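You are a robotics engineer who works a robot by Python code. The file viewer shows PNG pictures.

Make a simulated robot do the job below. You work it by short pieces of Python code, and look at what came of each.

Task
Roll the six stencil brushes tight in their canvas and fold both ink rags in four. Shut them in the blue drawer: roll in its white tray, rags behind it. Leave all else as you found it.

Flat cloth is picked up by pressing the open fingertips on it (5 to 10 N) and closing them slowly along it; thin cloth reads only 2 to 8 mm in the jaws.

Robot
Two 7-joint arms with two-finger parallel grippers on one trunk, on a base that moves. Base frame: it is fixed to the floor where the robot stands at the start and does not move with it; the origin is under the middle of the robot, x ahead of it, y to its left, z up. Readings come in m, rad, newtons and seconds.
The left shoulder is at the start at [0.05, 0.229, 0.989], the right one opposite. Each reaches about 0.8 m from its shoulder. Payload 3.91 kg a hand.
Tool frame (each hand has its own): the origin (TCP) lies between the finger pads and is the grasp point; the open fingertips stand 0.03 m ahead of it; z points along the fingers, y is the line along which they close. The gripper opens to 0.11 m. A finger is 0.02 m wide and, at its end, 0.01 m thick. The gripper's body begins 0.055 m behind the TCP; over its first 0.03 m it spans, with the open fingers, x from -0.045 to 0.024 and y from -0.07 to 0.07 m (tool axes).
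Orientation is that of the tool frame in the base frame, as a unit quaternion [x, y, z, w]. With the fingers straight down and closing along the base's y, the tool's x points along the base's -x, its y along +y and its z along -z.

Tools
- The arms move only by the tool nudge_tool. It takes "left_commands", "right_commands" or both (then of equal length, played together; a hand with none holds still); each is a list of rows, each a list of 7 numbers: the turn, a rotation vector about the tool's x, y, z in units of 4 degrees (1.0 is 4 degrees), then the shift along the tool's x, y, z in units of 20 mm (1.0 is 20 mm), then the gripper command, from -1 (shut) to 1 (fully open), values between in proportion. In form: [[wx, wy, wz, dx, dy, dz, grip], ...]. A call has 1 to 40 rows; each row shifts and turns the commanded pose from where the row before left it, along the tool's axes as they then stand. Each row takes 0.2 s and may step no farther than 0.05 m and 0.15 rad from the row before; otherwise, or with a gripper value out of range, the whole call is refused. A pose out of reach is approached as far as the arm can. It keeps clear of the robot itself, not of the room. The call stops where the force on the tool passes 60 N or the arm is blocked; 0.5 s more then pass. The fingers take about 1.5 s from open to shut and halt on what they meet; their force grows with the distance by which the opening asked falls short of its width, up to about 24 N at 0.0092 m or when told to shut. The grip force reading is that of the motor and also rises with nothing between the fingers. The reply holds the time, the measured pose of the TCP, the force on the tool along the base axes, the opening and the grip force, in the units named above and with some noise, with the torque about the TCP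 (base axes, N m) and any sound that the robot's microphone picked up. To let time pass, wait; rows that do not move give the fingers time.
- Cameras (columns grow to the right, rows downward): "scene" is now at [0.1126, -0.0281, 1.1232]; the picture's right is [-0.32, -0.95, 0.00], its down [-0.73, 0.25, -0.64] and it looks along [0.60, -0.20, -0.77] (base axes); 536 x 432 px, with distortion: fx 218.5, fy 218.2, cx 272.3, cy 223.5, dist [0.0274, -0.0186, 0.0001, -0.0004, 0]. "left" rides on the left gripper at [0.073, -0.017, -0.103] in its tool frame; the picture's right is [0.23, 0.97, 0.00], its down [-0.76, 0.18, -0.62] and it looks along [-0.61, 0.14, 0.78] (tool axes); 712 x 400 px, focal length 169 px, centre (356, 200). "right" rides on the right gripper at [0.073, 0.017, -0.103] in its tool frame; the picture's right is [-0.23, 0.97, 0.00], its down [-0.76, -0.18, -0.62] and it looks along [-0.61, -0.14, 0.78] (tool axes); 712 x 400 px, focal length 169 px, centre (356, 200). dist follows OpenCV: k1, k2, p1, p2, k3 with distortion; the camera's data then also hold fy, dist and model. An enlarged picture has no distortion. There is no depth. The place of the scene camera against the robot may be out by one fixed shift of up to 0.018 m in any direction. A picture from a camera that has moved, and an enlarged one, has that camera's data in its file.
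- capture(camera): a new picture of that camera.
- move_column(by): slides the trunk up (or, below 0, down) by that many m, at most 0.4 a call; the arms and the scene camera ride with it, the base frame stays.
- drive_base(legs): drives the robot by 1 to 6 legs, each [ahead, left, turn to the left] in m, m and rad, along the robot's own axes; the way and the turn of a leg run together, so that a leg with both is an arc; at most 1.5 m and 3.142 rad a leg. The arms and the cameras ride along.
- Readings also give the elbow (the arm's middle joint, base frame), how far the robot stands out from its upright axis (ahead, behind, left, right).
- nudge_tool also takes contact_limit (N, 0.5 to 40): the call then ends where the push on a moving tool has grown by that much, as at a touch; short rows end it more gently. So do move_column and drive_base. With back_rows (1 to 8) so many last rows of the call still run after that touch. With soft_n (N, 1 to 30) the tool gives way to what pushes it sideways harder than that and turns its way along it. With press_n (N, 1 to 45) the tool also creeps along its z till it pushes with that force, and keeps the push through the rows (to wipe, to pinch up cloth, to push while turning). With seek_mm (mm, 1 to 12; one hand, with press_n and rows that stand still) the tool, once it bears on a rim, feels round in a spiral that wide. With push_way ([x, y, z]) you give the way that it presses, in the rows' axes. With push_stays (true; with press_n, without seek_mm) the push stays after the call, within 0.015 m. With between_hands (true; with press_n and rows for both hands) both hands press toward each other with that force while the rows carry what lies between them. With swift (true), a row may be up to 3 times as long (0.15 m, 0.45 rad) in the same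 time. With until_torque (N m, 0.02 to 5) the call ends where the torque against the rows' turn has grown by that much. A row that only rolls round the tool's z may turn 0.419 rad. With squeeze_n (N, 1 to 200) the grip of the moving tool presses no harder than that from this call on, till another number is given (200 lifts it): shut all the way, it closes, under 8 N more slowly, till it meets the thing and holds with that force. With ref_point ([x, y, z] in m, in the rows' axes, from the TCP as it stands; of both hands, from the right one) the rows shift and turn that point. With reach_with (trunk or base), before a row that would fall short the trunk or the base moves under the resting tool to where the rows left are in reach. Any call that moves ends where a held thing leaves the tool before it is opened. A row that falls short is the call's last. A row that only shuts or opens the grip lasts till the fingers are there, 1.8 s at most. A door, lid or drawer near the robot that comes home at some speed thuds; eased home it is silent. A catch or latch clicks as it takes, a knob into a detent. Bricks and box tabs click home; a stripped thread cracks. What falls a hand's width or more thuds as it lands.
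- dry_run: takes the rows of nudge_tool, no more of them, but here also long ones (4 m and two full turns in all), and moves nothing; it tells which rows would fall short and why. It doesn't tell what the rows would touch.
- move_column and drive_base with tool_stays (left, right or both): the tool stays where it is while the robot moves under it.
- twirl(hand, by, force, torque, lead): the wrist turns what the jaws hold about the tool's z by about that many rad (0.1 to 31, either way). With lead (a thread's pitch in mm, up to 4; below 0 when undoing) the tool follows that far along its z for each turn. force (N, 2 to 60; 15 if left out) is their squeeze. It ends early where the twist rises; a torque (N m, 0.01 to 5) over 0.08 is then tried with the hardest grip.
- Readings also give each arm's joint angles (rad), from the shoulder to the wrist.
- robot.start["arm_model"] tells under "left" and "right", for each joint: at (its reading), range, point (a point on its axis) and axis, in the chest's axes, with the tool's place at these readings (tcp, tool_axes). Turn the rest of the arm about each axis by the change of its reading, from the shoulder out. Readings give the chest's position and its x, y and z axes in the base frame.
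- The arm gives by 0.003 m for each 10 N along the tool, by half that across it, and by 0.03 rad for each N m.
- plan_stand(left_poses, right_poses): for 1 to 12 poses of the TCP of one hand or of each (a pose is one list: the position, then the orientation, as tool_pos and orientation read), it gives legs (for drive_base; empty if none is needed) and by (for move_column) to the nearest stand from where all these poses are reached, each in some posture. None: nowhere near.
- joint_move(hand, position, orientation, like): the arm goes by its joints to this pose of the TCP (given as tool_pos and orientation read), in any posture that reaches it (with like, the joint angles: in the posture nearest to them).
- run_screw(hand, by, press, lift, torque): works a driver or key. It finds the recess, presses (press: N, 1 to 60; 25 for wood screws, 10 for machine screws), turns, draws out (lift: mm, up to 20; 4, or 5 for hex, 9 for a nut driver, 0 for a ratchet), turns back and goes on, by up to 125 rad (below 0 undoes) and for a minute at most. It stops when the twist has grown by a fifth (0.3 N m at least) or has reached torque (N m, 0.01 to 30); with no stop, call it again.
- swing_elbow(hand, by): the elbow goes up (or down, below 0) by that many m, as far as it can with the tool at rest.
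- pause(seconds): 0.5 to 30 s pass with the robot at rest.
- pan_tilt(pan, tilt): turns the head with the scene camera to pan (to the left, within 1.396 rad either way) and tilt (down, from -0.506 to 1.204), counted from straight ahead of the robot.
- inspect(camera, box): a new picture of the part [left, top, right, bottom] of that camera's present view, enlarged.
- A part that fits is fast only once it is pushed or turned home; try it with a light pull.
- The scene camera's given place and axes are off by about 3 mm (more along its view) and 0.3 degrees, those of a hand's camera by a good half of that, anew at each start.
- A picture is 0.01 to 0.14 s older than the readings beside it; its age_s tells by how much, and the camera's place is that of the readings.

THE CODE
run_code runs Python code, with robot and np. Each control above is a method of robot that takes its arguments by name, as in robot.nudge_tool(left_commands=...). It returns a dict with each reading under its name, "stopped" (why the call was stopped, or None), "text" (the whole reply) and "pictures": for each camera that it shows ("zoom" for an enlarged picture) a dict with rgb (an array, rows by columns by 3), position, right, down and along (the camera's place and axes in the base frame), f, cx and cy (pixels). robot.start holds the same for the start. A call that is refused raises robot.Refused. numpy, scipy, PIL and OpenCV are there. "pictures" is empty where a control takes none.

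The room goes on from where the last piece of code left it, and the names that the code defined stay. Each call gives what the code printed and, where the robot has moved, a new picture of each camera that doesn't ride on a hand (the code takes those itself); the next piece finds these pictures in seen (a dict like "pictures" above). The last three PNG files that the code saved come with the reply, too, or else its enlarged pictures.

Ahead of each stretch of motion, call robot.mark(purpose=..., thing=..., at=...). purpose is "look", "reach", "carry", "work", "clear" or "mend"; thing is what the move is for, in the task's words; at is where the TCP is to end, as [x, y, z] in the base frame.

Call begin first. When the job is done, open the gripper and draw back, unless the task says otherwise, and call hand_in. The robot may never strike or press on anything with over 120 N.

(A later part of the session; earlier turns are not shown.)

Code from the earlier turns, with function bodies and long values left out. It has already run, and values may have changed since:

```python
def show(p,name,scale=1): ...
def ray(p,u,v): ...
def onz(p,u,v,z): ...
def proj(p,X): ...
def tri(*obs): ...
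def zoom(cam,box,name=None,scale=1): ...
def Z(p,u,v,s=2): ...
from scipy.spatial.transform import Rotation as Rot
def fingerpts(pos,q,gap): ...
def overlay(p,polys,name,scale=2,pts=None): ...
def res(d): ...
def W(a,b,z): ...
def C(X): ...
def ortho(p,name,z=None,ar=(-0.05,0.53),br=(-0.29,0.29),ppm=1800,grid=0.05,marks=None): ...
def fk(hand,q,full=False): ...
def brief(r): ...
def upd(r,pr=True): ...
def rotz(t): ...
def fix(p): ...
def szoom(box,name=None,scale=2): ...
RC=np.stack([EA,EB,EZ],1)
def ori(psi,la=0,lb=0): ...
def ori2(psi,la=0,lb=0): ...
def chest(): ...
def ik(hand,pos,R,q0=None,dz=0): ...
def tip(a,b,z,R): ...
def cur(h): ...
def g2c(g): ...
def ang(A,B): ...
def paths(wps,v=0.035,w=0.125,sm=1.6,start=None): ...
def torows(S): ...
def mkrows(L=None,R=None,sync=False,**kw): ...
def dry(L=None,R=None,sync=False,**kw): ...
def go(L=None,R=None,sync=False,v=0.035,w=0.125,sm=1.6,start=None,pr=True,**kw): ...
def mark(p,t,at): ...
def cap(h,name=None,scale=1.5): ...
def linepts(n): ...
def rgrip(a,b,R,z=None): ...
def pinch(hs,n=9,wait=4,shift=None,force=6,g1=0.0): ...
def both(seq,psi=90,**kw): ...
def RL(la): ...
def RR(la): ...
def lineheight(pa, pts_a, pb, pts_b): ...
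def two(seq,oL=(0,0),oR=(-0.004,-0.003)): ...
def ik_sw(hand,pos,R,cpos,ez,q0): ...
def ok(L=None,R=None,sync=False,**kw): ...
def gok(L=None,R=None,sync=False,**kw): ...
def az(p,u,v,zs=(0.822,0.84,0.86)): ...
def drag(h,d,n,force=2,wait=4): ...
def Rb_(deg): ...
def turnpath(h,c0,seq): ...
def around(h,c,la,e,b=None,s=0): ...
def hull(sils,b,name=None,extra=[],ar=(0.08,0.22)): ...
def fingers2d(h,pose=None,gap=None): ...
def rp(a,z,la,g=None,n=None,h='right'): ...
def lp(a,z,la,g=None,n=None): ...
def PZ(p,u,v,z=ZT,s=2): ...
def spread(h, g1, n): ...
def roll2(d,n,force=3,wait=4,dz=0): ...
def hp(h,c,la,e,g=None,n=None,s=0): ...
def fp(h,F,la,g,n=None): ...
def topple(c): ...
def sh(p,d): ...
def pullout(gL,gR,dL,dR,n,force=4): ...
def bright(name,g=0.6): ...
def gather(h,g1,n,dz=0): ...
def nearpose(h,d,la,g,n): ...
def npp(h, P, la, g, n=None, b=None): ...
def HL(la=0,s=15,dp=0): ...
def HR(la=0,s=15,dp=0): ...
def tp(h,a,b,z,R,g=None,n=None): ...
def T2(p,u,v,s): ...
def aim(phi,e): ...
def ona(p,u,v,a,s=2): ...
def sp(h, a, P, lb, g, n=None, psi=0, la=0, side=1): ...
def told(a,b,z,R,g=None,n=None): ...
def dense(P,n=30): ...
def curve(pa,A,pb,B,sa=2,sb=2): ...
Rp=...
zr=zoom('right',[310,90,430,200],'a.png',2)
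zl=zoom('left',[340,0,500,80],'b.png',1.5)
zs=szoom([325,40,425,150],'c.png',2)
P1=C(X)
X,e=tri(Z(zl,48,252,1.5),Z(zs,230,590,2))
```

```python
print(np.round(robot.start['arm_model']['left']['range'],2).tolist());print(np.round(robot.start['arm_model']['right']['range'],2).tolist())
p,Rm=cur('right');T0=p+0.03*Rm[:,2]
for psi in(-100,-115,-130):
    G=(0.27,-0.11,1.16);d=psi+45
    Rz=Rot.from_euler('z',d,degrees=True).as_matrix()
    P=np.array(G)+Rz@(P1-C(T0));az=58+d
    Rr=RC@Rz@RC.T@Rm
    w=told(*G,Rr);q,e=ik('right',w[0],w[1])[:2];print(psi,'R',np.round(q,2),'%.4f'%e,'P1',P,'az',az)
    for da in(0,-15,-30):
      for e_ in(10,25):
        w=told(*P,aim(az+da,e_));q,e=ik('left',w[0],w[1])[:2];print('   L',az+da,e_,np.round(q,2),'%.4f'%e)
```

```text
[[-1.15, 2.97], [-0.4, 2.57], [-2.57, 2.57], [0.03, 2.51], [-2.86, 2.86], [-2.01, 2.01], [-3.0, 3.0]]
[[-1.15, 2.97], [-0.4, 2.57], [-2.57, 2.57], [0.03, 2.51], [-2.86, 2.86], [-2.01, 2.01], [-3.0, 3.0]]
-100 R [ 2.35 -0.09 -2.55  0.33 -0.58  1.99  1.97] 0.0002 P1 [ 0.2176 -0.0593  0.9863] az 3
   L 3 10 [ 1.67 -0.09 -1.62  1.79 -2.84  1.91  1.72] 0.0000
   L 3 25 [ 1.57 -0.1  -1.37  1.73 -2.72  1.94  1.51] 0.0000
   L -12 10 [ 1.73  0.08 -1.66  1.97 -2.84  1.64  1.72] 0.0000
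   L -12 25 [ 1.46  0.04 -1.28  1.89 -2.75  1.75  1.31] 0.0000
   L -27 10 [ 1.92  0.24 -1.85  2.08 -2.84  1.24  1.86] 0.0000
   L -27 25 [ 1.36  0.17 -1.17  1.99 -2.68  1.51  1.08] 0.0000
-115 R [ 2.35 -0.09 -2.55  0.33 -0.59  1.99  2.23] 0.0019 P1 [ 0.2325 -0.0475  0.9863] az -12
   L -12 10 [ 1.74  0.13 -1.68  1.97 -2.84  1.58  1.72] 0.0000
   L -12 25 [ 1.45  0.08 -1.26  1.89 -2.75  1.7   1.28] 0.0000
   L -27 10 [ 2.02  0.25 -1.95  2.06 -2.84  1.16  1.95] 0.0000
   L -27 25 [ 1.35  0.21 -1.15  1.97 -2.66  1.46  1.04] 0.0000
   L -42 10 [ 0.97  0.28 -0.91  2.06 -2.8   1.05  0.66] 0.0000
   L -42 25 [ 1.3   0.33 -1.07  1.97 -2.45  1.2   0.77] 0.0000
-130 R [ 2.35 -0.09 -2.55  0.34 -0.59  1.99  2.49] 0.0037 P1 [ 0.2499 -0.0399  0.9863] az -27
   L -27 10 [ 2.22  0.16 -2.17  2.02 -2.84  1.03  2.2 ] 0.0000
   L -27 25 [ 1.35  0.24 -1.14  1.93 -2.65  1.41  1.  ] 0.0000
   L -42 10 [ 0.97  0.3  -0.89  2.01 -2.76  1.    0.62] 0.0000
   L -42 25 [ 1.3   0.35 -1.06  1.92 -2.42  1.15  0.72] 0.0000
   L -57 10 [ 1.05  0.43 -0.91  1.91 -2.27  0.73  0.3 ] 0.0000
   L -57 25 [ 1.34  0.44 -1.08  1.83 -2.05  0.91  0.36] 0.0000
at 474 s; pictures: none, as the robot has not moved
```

```python
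Rp=[told(0.25,-0.115,1.14,ori2(-128,-7,-6),0.0,14)]
Lp=[told(0.17,0.005,0.995,aim(-36,20),0.04,12)]
print(ik('right',*Rp[0][:2])[:2],ik('left',*Lp[0][:2])[:2])
mark('reach','purple rag, second corner',told(0.24,-0.05,0.975,aim(-36,20))[0])
gok(Lp,Rp)
robot.pause(seconds=1.0)
zs=szoom([270,10,420,160],'a.png',2)
pl=cap('left','b.png',1.5)
zr=zoom('right',[290,80,450,210],'c.png',1.5)
```

```text
(array([ 2.4825,  0.245 , -2.2617,  0.8656, -0.6343,  1.7331,  2.6891]), np.float64(1.6610836495453947e-07)) (array([ 1.1948,  0.4324, -0.9997,  2.3218, -2.6187,  1.4185,  0.934 ]), np.float64(2.7951809496879555e-07))
rows 16 t=477.2 stop None
  l tip [0.1699 0.0048 0.995 ] err [0. 0. 0.] 0.5deg F [-0.2 -0.3 -0.2] gap 0.0403 gf 0.0 q [ 1.38  0.52 -1.18  2.32 -2.57  1.31  1.1 ]
  r tip [ 0.2501 -0.1145  1.1397] err [-0.1  0.7 -0.3] 0.5deg F [-0.6 -0.3  0.5] gap 0.0019 gf 23.7 q [ 2.48  0.25 -2.25  0.88 -0.65  1.72  2.71]
   ["left joints allow a turn about the tool's z of: [5.411, -2.618]", "right joints allow a turn about the tool's z of: [0.349, -5.76]"]
at 478 s; pictures: scene, a.png, b.png, c.png
```

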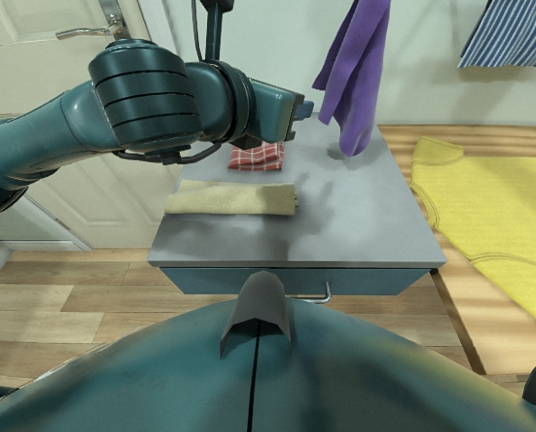

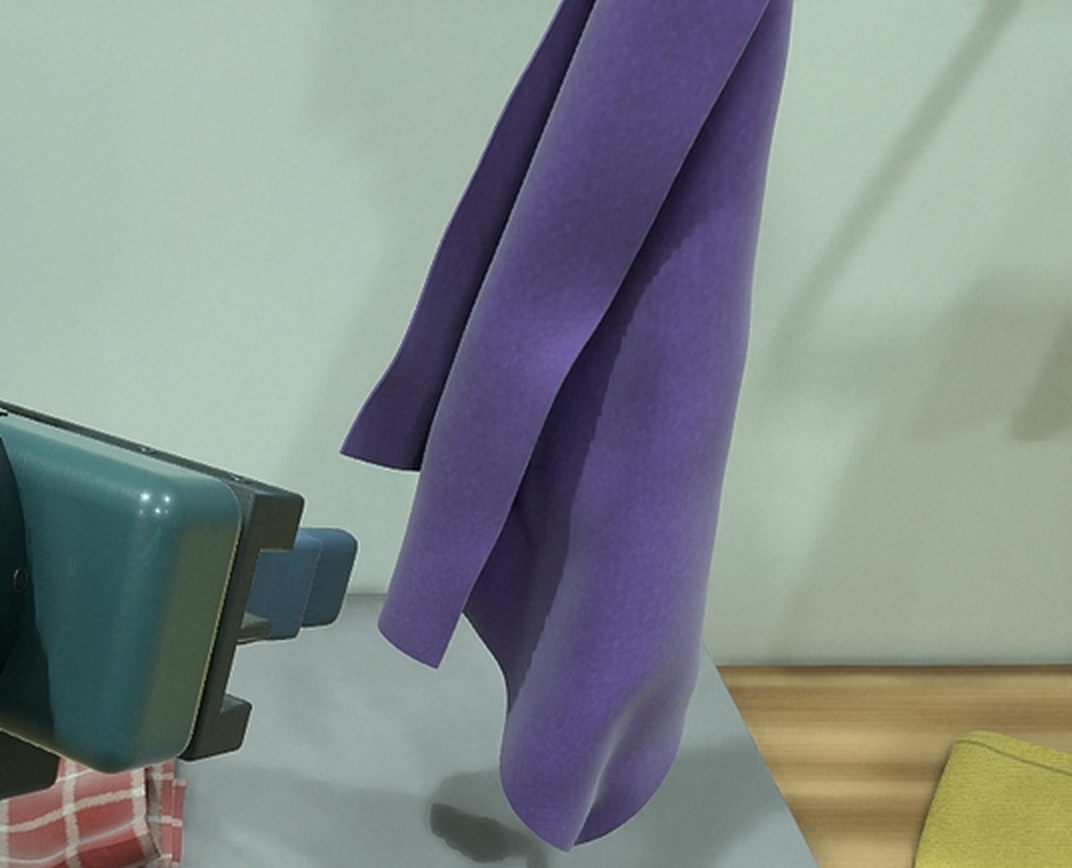

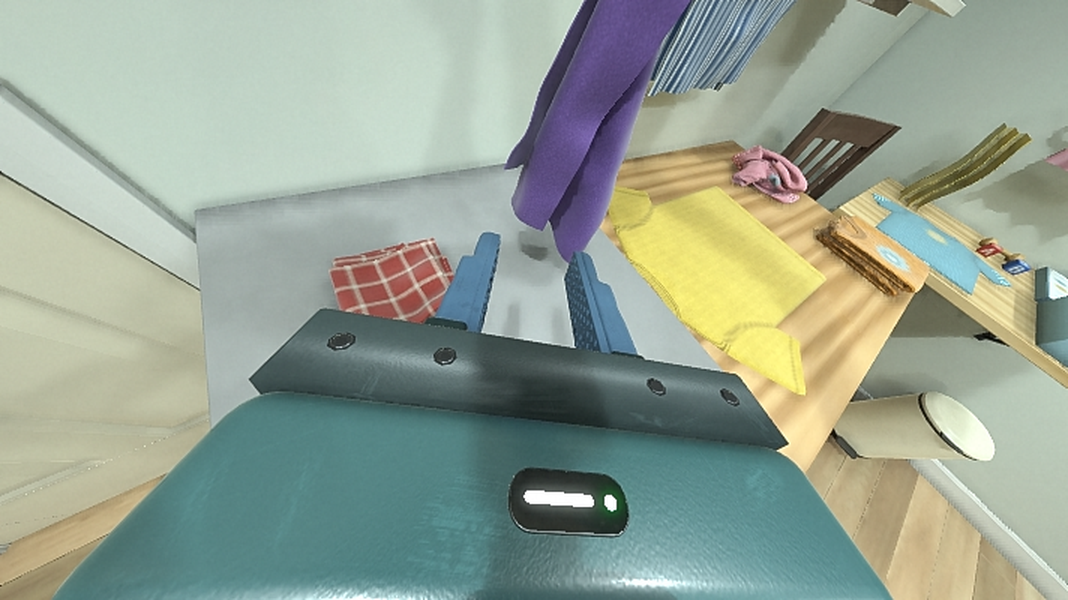

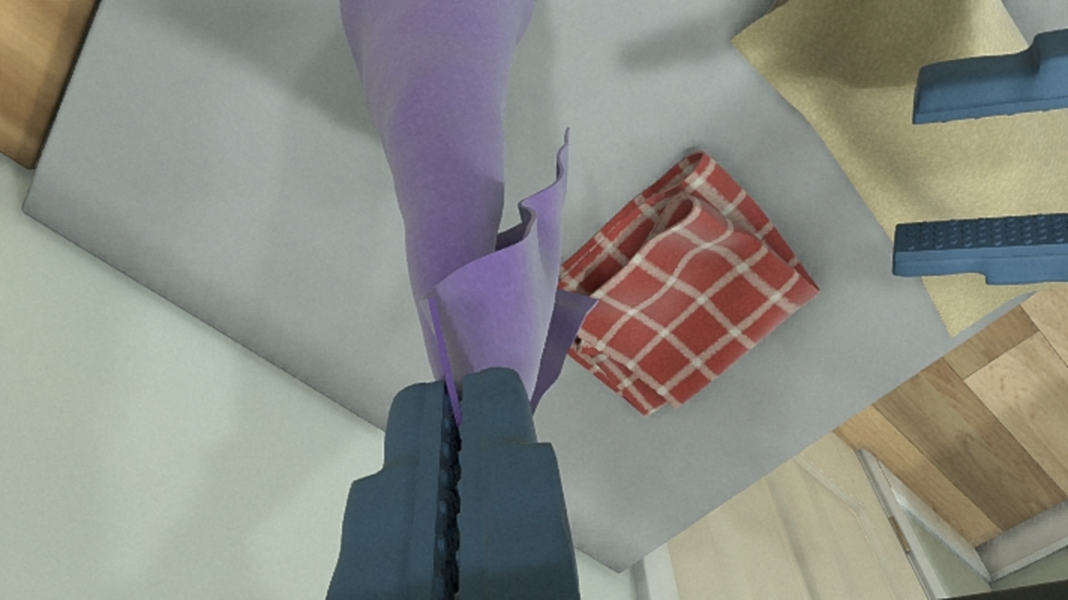

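```python
zs=szoom([295,40,385,150],'a.png',2)
zl=zoom('left',[300,60,430,180],'b.png',2)
zr=zoom('right',[330,90,420,180],'c.png',2)
```

```text
at 478 s; pictures: a.png, b.png, c.png
```

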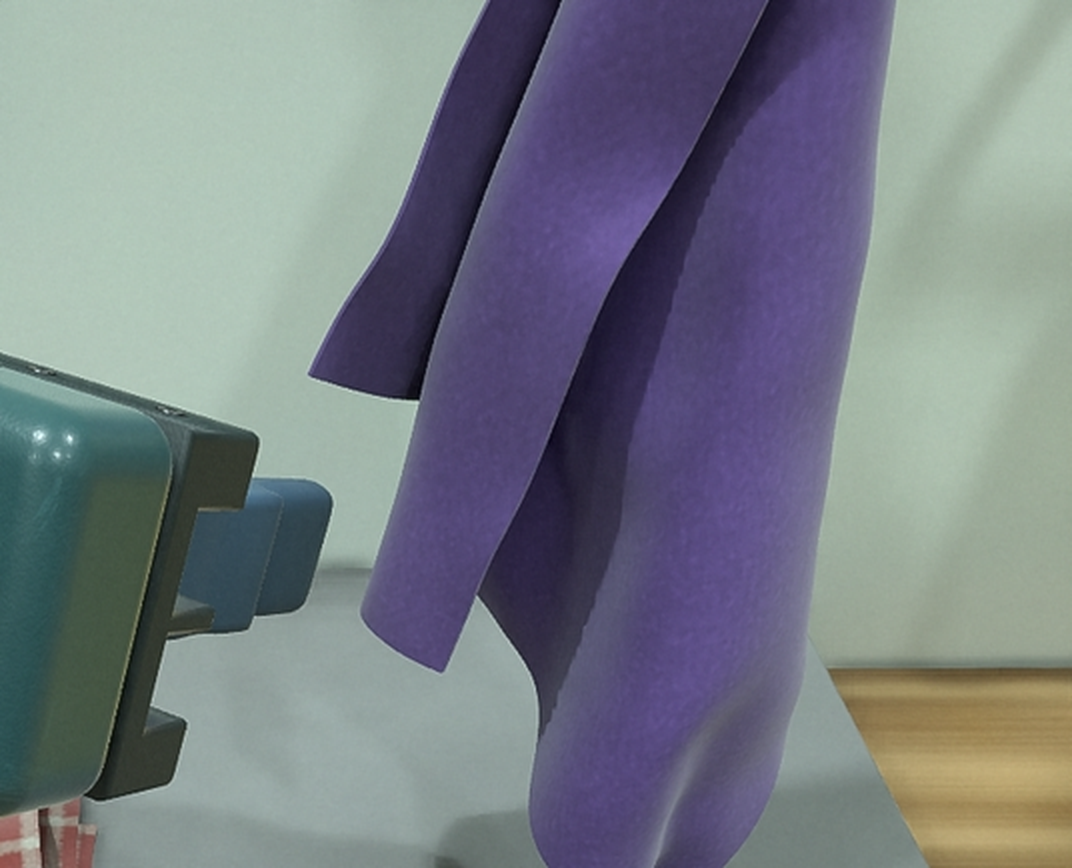

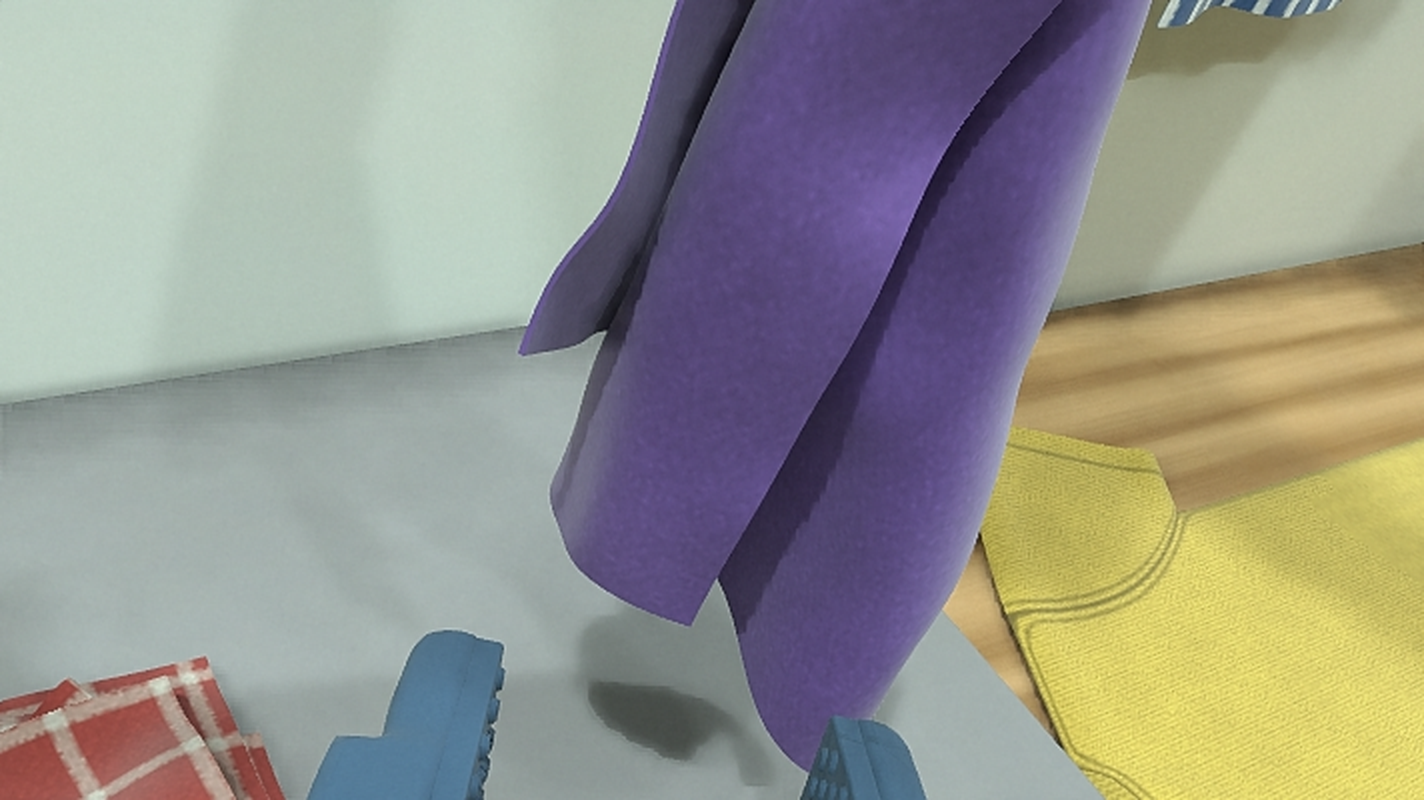

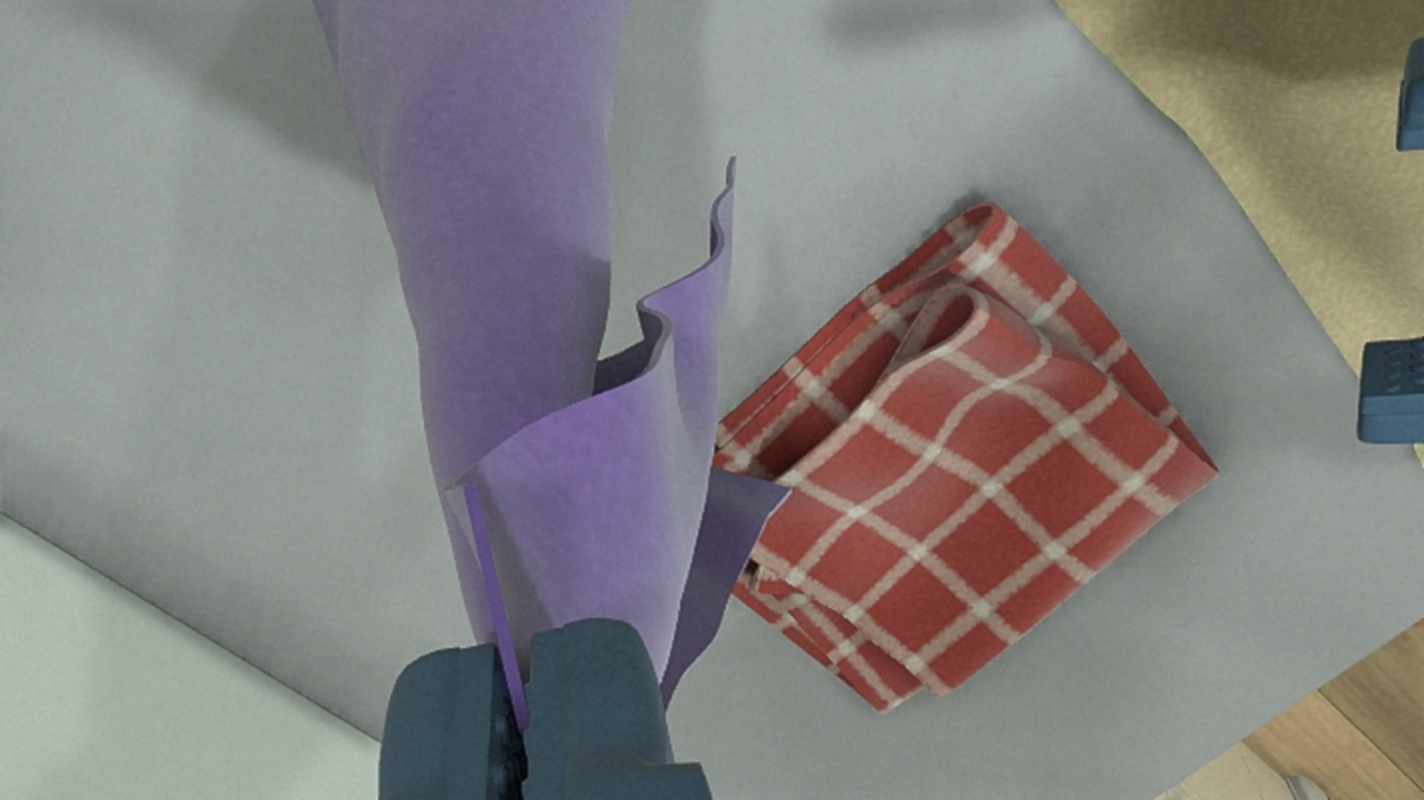

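```python
X,e=tri(Z(zr,790,489,2),Z(zs,309,376,2),Z(zl,521,354,2));P1=C(X);print('P1',P1,e, 'L+S',C(tri(Z(zs,309,376,2),Z(zl,521,354,2))[0]),'L+R',C(tri(Z(zr,790,489,2),Z(zl,521,354,2))[0]))
X,e=tri(Z(zr,734,157,2),Z(zs,443,672,2),Z(zl,691,626,2));P3=C(X);print('P3',P3,e)
print('lower hem');c=curve(zs,[(340,386),(380,395),(415,399)],zr,[(790,489),(750,478),(712,467),(660,455)],2,2)
print('upper hem');c=curve(zs,[(345,300),(385,240),(420,160),(455,70)],zr,[(790,489),(768,518),(735,590),(715,640),(665,700)],2,2)
print('front wing silhouette');c=curve(zs,[(365,610),(400,480),(420,395),(450,295)],zl,[(551,495),(580,410),(608,330),(640,260),(690,140)],2,2)
```

```text
P1 [ 0.2705 -0.0328  0.976 ] [0.0003, 0.0018, 0.002] L+S [ 0.2733 -0.0338  0.9746] L+R [ 0.2701 -0.0332  0.978 ]
P3 [ 0.242  -0.07    0.9208] [0.0008, 0.0012, 0.0012]
lower hem
(340, 386) [735. 474.] [ 0.2772 -0.041   0.9694] [0.0, 0.0]
(380, 395) [669. 457.] [ 0.285  -0.0522  0.9643] [0.0, 0.0]
(415, 399) [660. 455.] [ 0.2836 -0.0576  0.9659] [0.0031, 0.0031]
upper hem
(345, 300) [773. 511.] [ 0.2713 -0.0384  0.9892] [0.0, 0.0]
(385, 240) [769. 516.] [ 0.268  -0.0445  1.0019] [0.0, 0.0]
(420, 160) [756. 544.] [ 0.2686 -0.0494  1.0161] [0.0, 0.0]
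(455, 70) [738. 583.] [ 0.2703 -0.0539  1.0308] [0.0, 0.0]
front wing silhouette
(365, 610) [551. 495.] [ 0.3001 -0.0637  0.9092] [0.0054, 0.0054]
(400, 480) [573. 430.] [ 0.2886 -0.0612  0.9433] [0.0001, 0.0001]
(420, 395) [600. 354.] [ 0.2847 -0.0617  0.9645] [0.0001, 0.0001]
(450, 295) [639. 262.] [ 0.2796 -0.0632  0.9872] [0.0001, 0.0001]
at 478 s; pictures: none, as the robot has not moved
```

```python
RG=aim(-54,16);TG=np.array([0.2795,-0.0525,0.987]);zc=RC.T@RG[:,2]
pre=TG-0.028*zc
mark('reach','purple rag, second corner',told(*TG,RG)[0])
gok([told(*(TG-0.065*zc+np.array([-0.008,0,0])),aim(-48,17),0.03),told(*pre,RG,0.024,3)])
zs=szoom([285,50,355,120],'a.png',2)
zl=zoom('left',[300,90,420,200],'b.png',2)
zr=zoom('right',[340,100,430,190],'c.png',2)
```

```text
rows 7 t=479.9 stop None
  l tip [ 0.2634 -0.0305  0.9956] err [-0.4  0.2  0.7] 0.4deg F [-0.4 -0.4  0. ] gap 0.0256 gf 0.1 q [ 1.39  0.54 -1.22  1.87 -2.22  0.66  0.57]
   ["left joints allow a turn about the tool's z of: [4.712, -3.316]"]
at 480 s; pictures: scene, a.png, b.png, c.png
```

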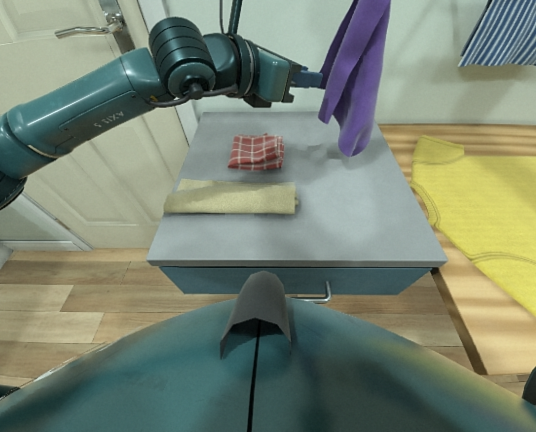

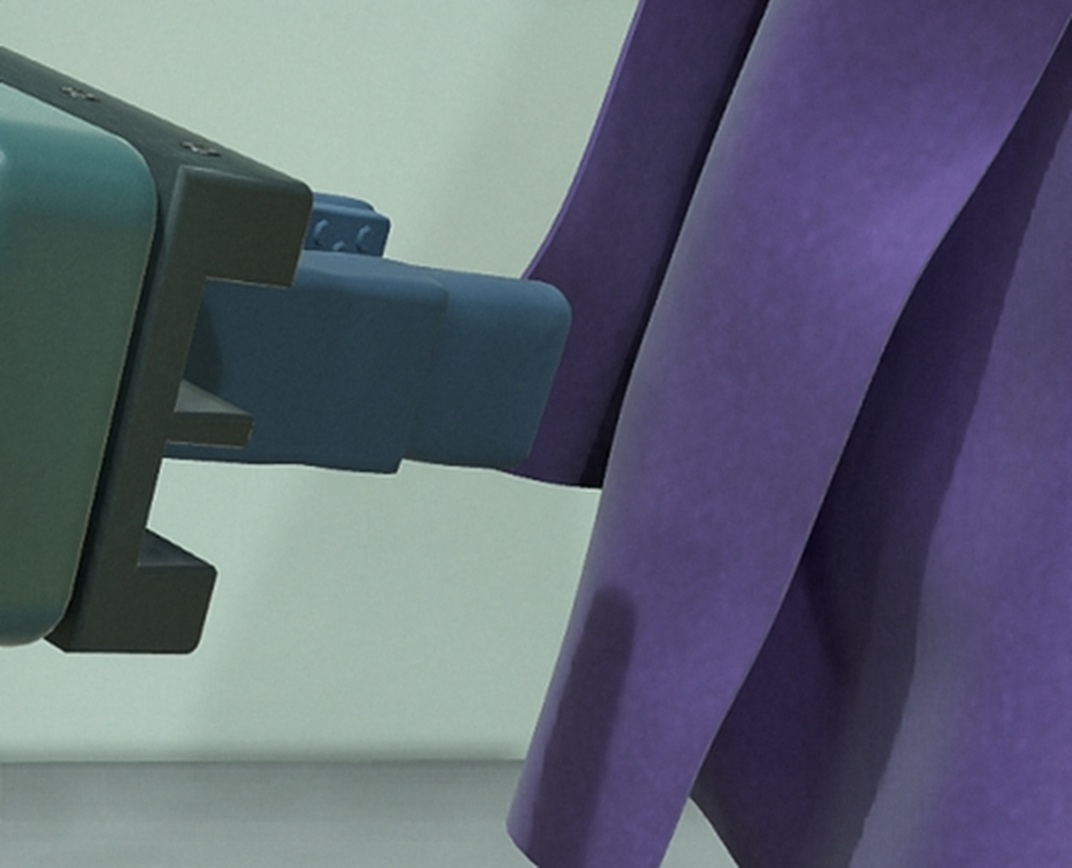

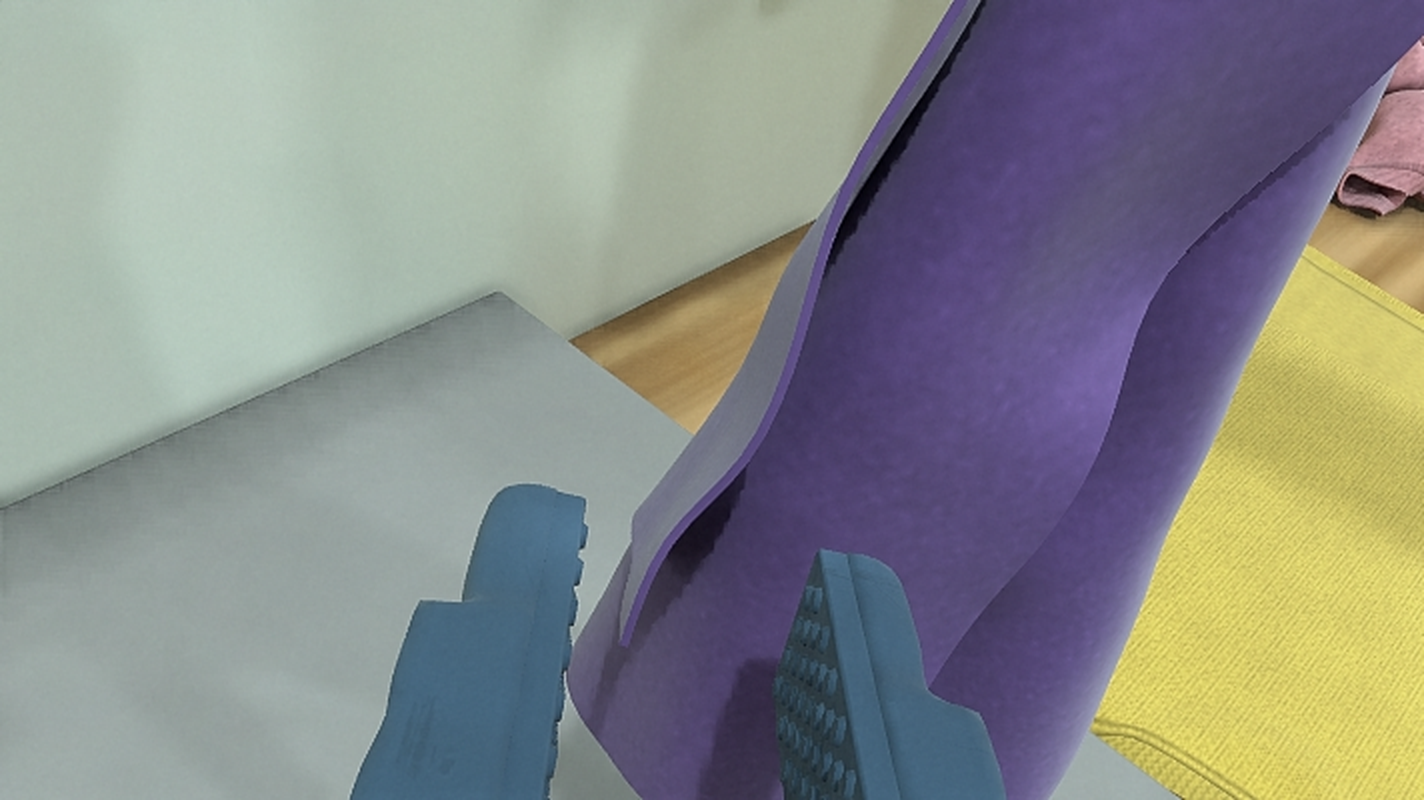

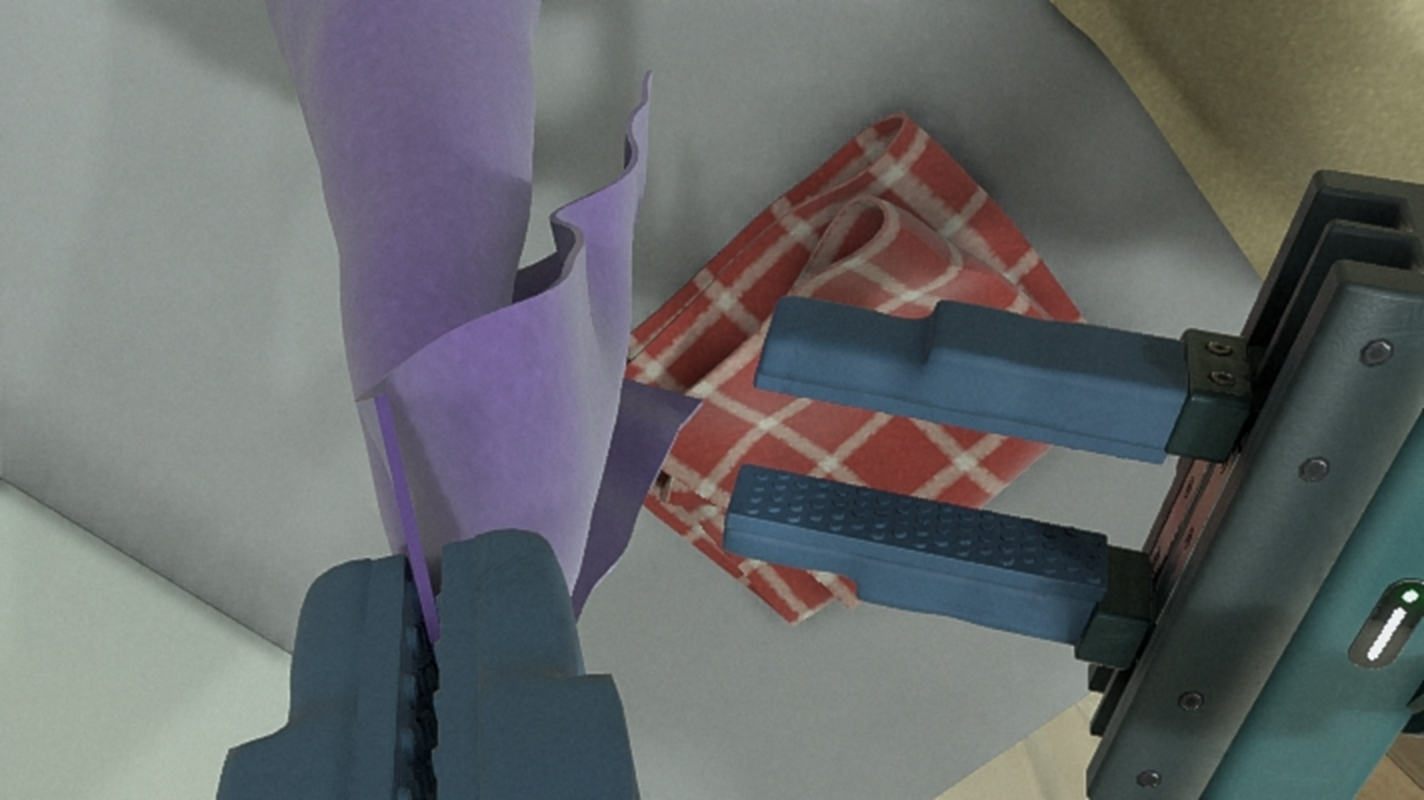

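```python
yl=RC.T@RG[:,1];yl*=np.sign(yl[0])
T2=pre+0.027*zc+0.002*yl
gok([told(*T2,RG,0.018,5)])
zs=szoom([285,50,355,120],'a.png',2)
zl=zoom('left',[300,90,420,200],'b.png',2)
zr=zoom('right',[340,100,430,190],'c.png',2)
```

```text
rows 7 t=481.8 stop None
  l tip [ 0.28   -0.0506  0.9863] err [-0.6 -0.1 -0.8] 0.2deg F [-0.4 -0.5  0. ] gap 0.0197 gf 0.0 q [ 1.39  0.46 -1.24  1.78 -2.23  0.64  0.55]
   ["left joints allow a turn about the tool's z of: [4.712, -3.316]"]
at 482 s; pictures: scene, a.png, b.png, c.png
```

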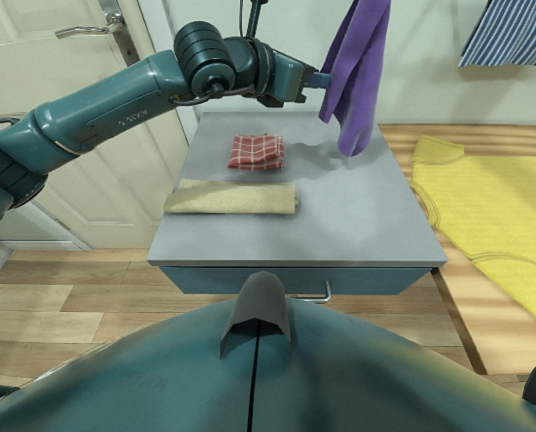

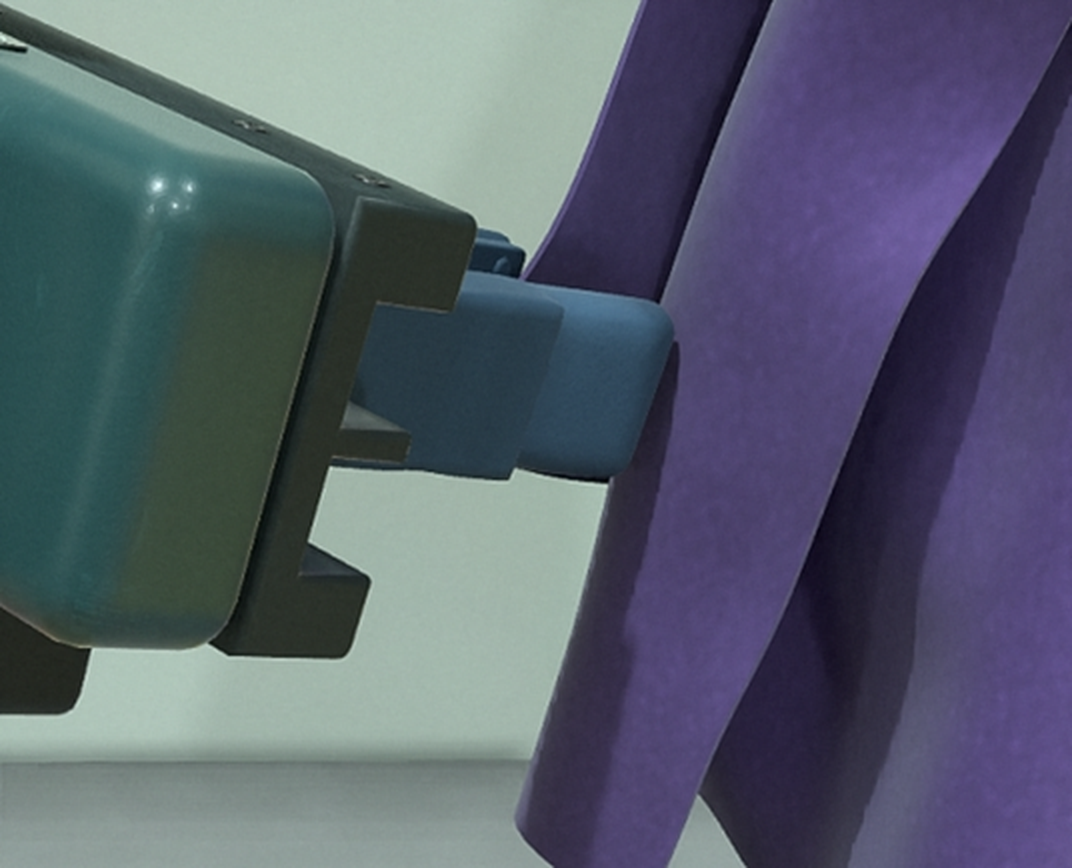

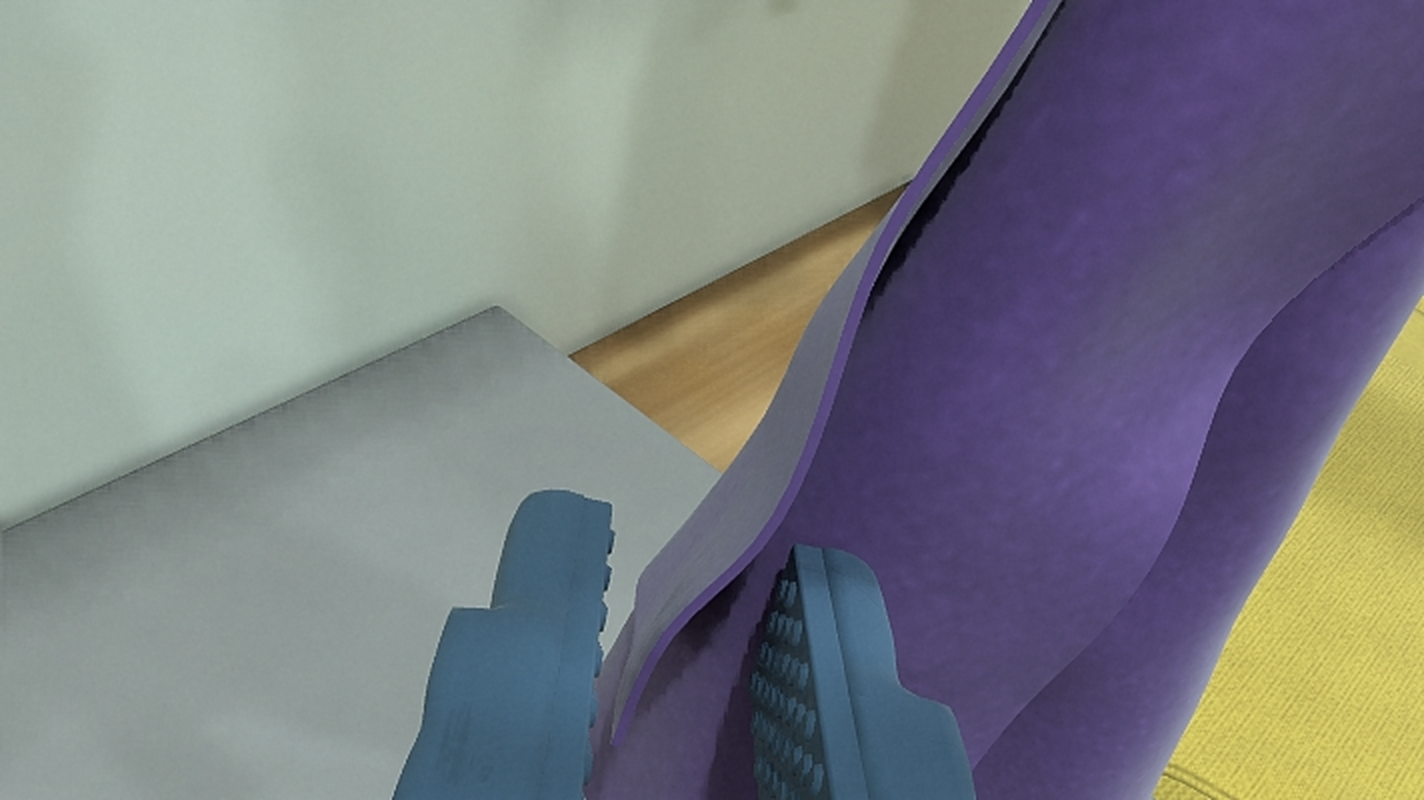

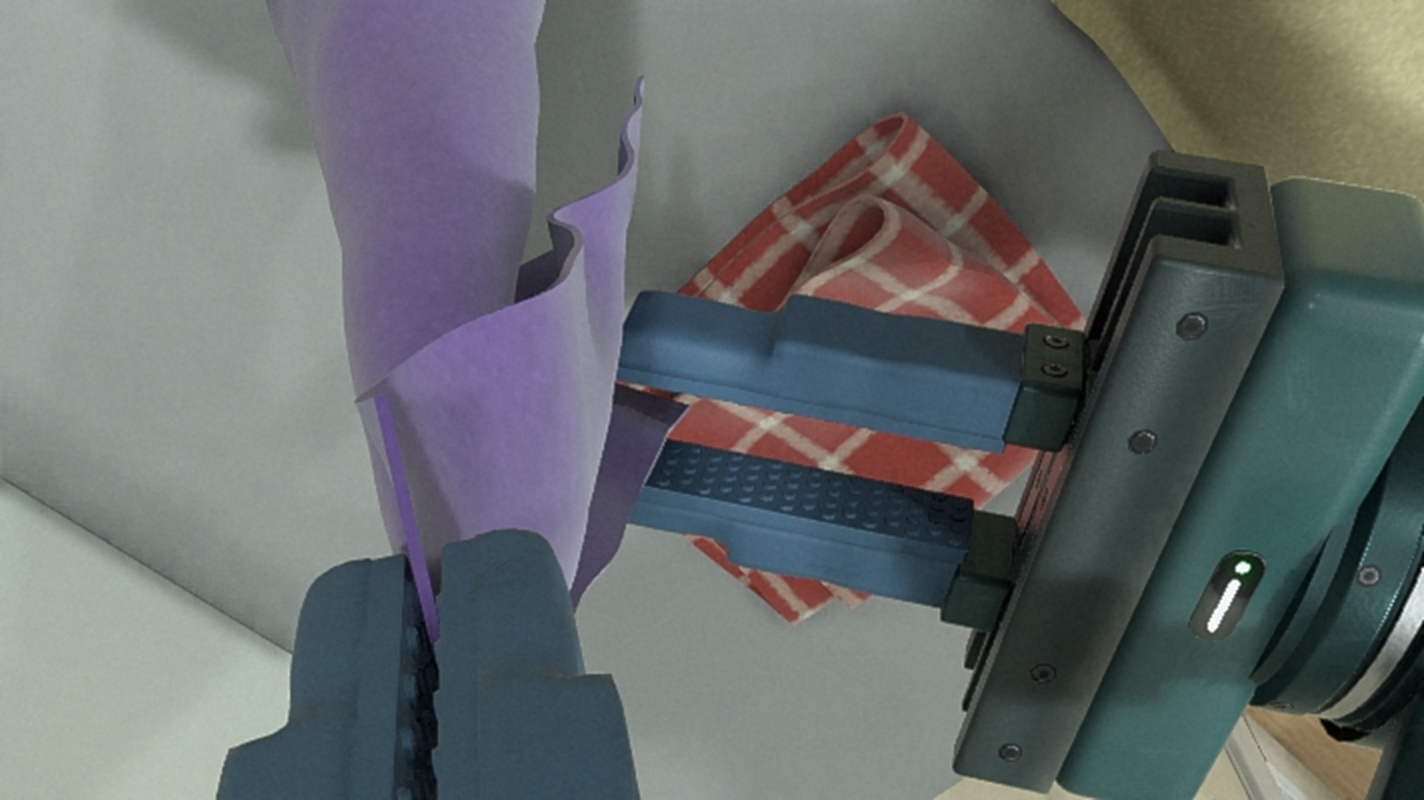

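```python
T3=T2+0.005*zc+0.001*yl
gok([told(*T3,RG,0.0,4),told(*T3,RG,0.0,2)])
zs=szoom([285,50,355,120],'a.png',2)
zl=zoom('left',[300,90,420,200],'b.png',2)
zr=zoom('right',[340,100,430,190],'c.png',2)
```

```text
rows 8 t=483.8 stop None
  l tip [ 0.2852 -0.0536  0.986 ] err [1.1 0.3 0.2] 0.3deg F [-0.3 -0.6  0.1] gap 0.0019 gf 23.9 q [ 1.39  0.45 -1.25  1.74 -2.21  0.63  0.52]
   ["left joints allow a turn about the tool's z of: [4.712, -3.316]"]
at 484 s; pictures: scene, a.png, b.png, c.png
```

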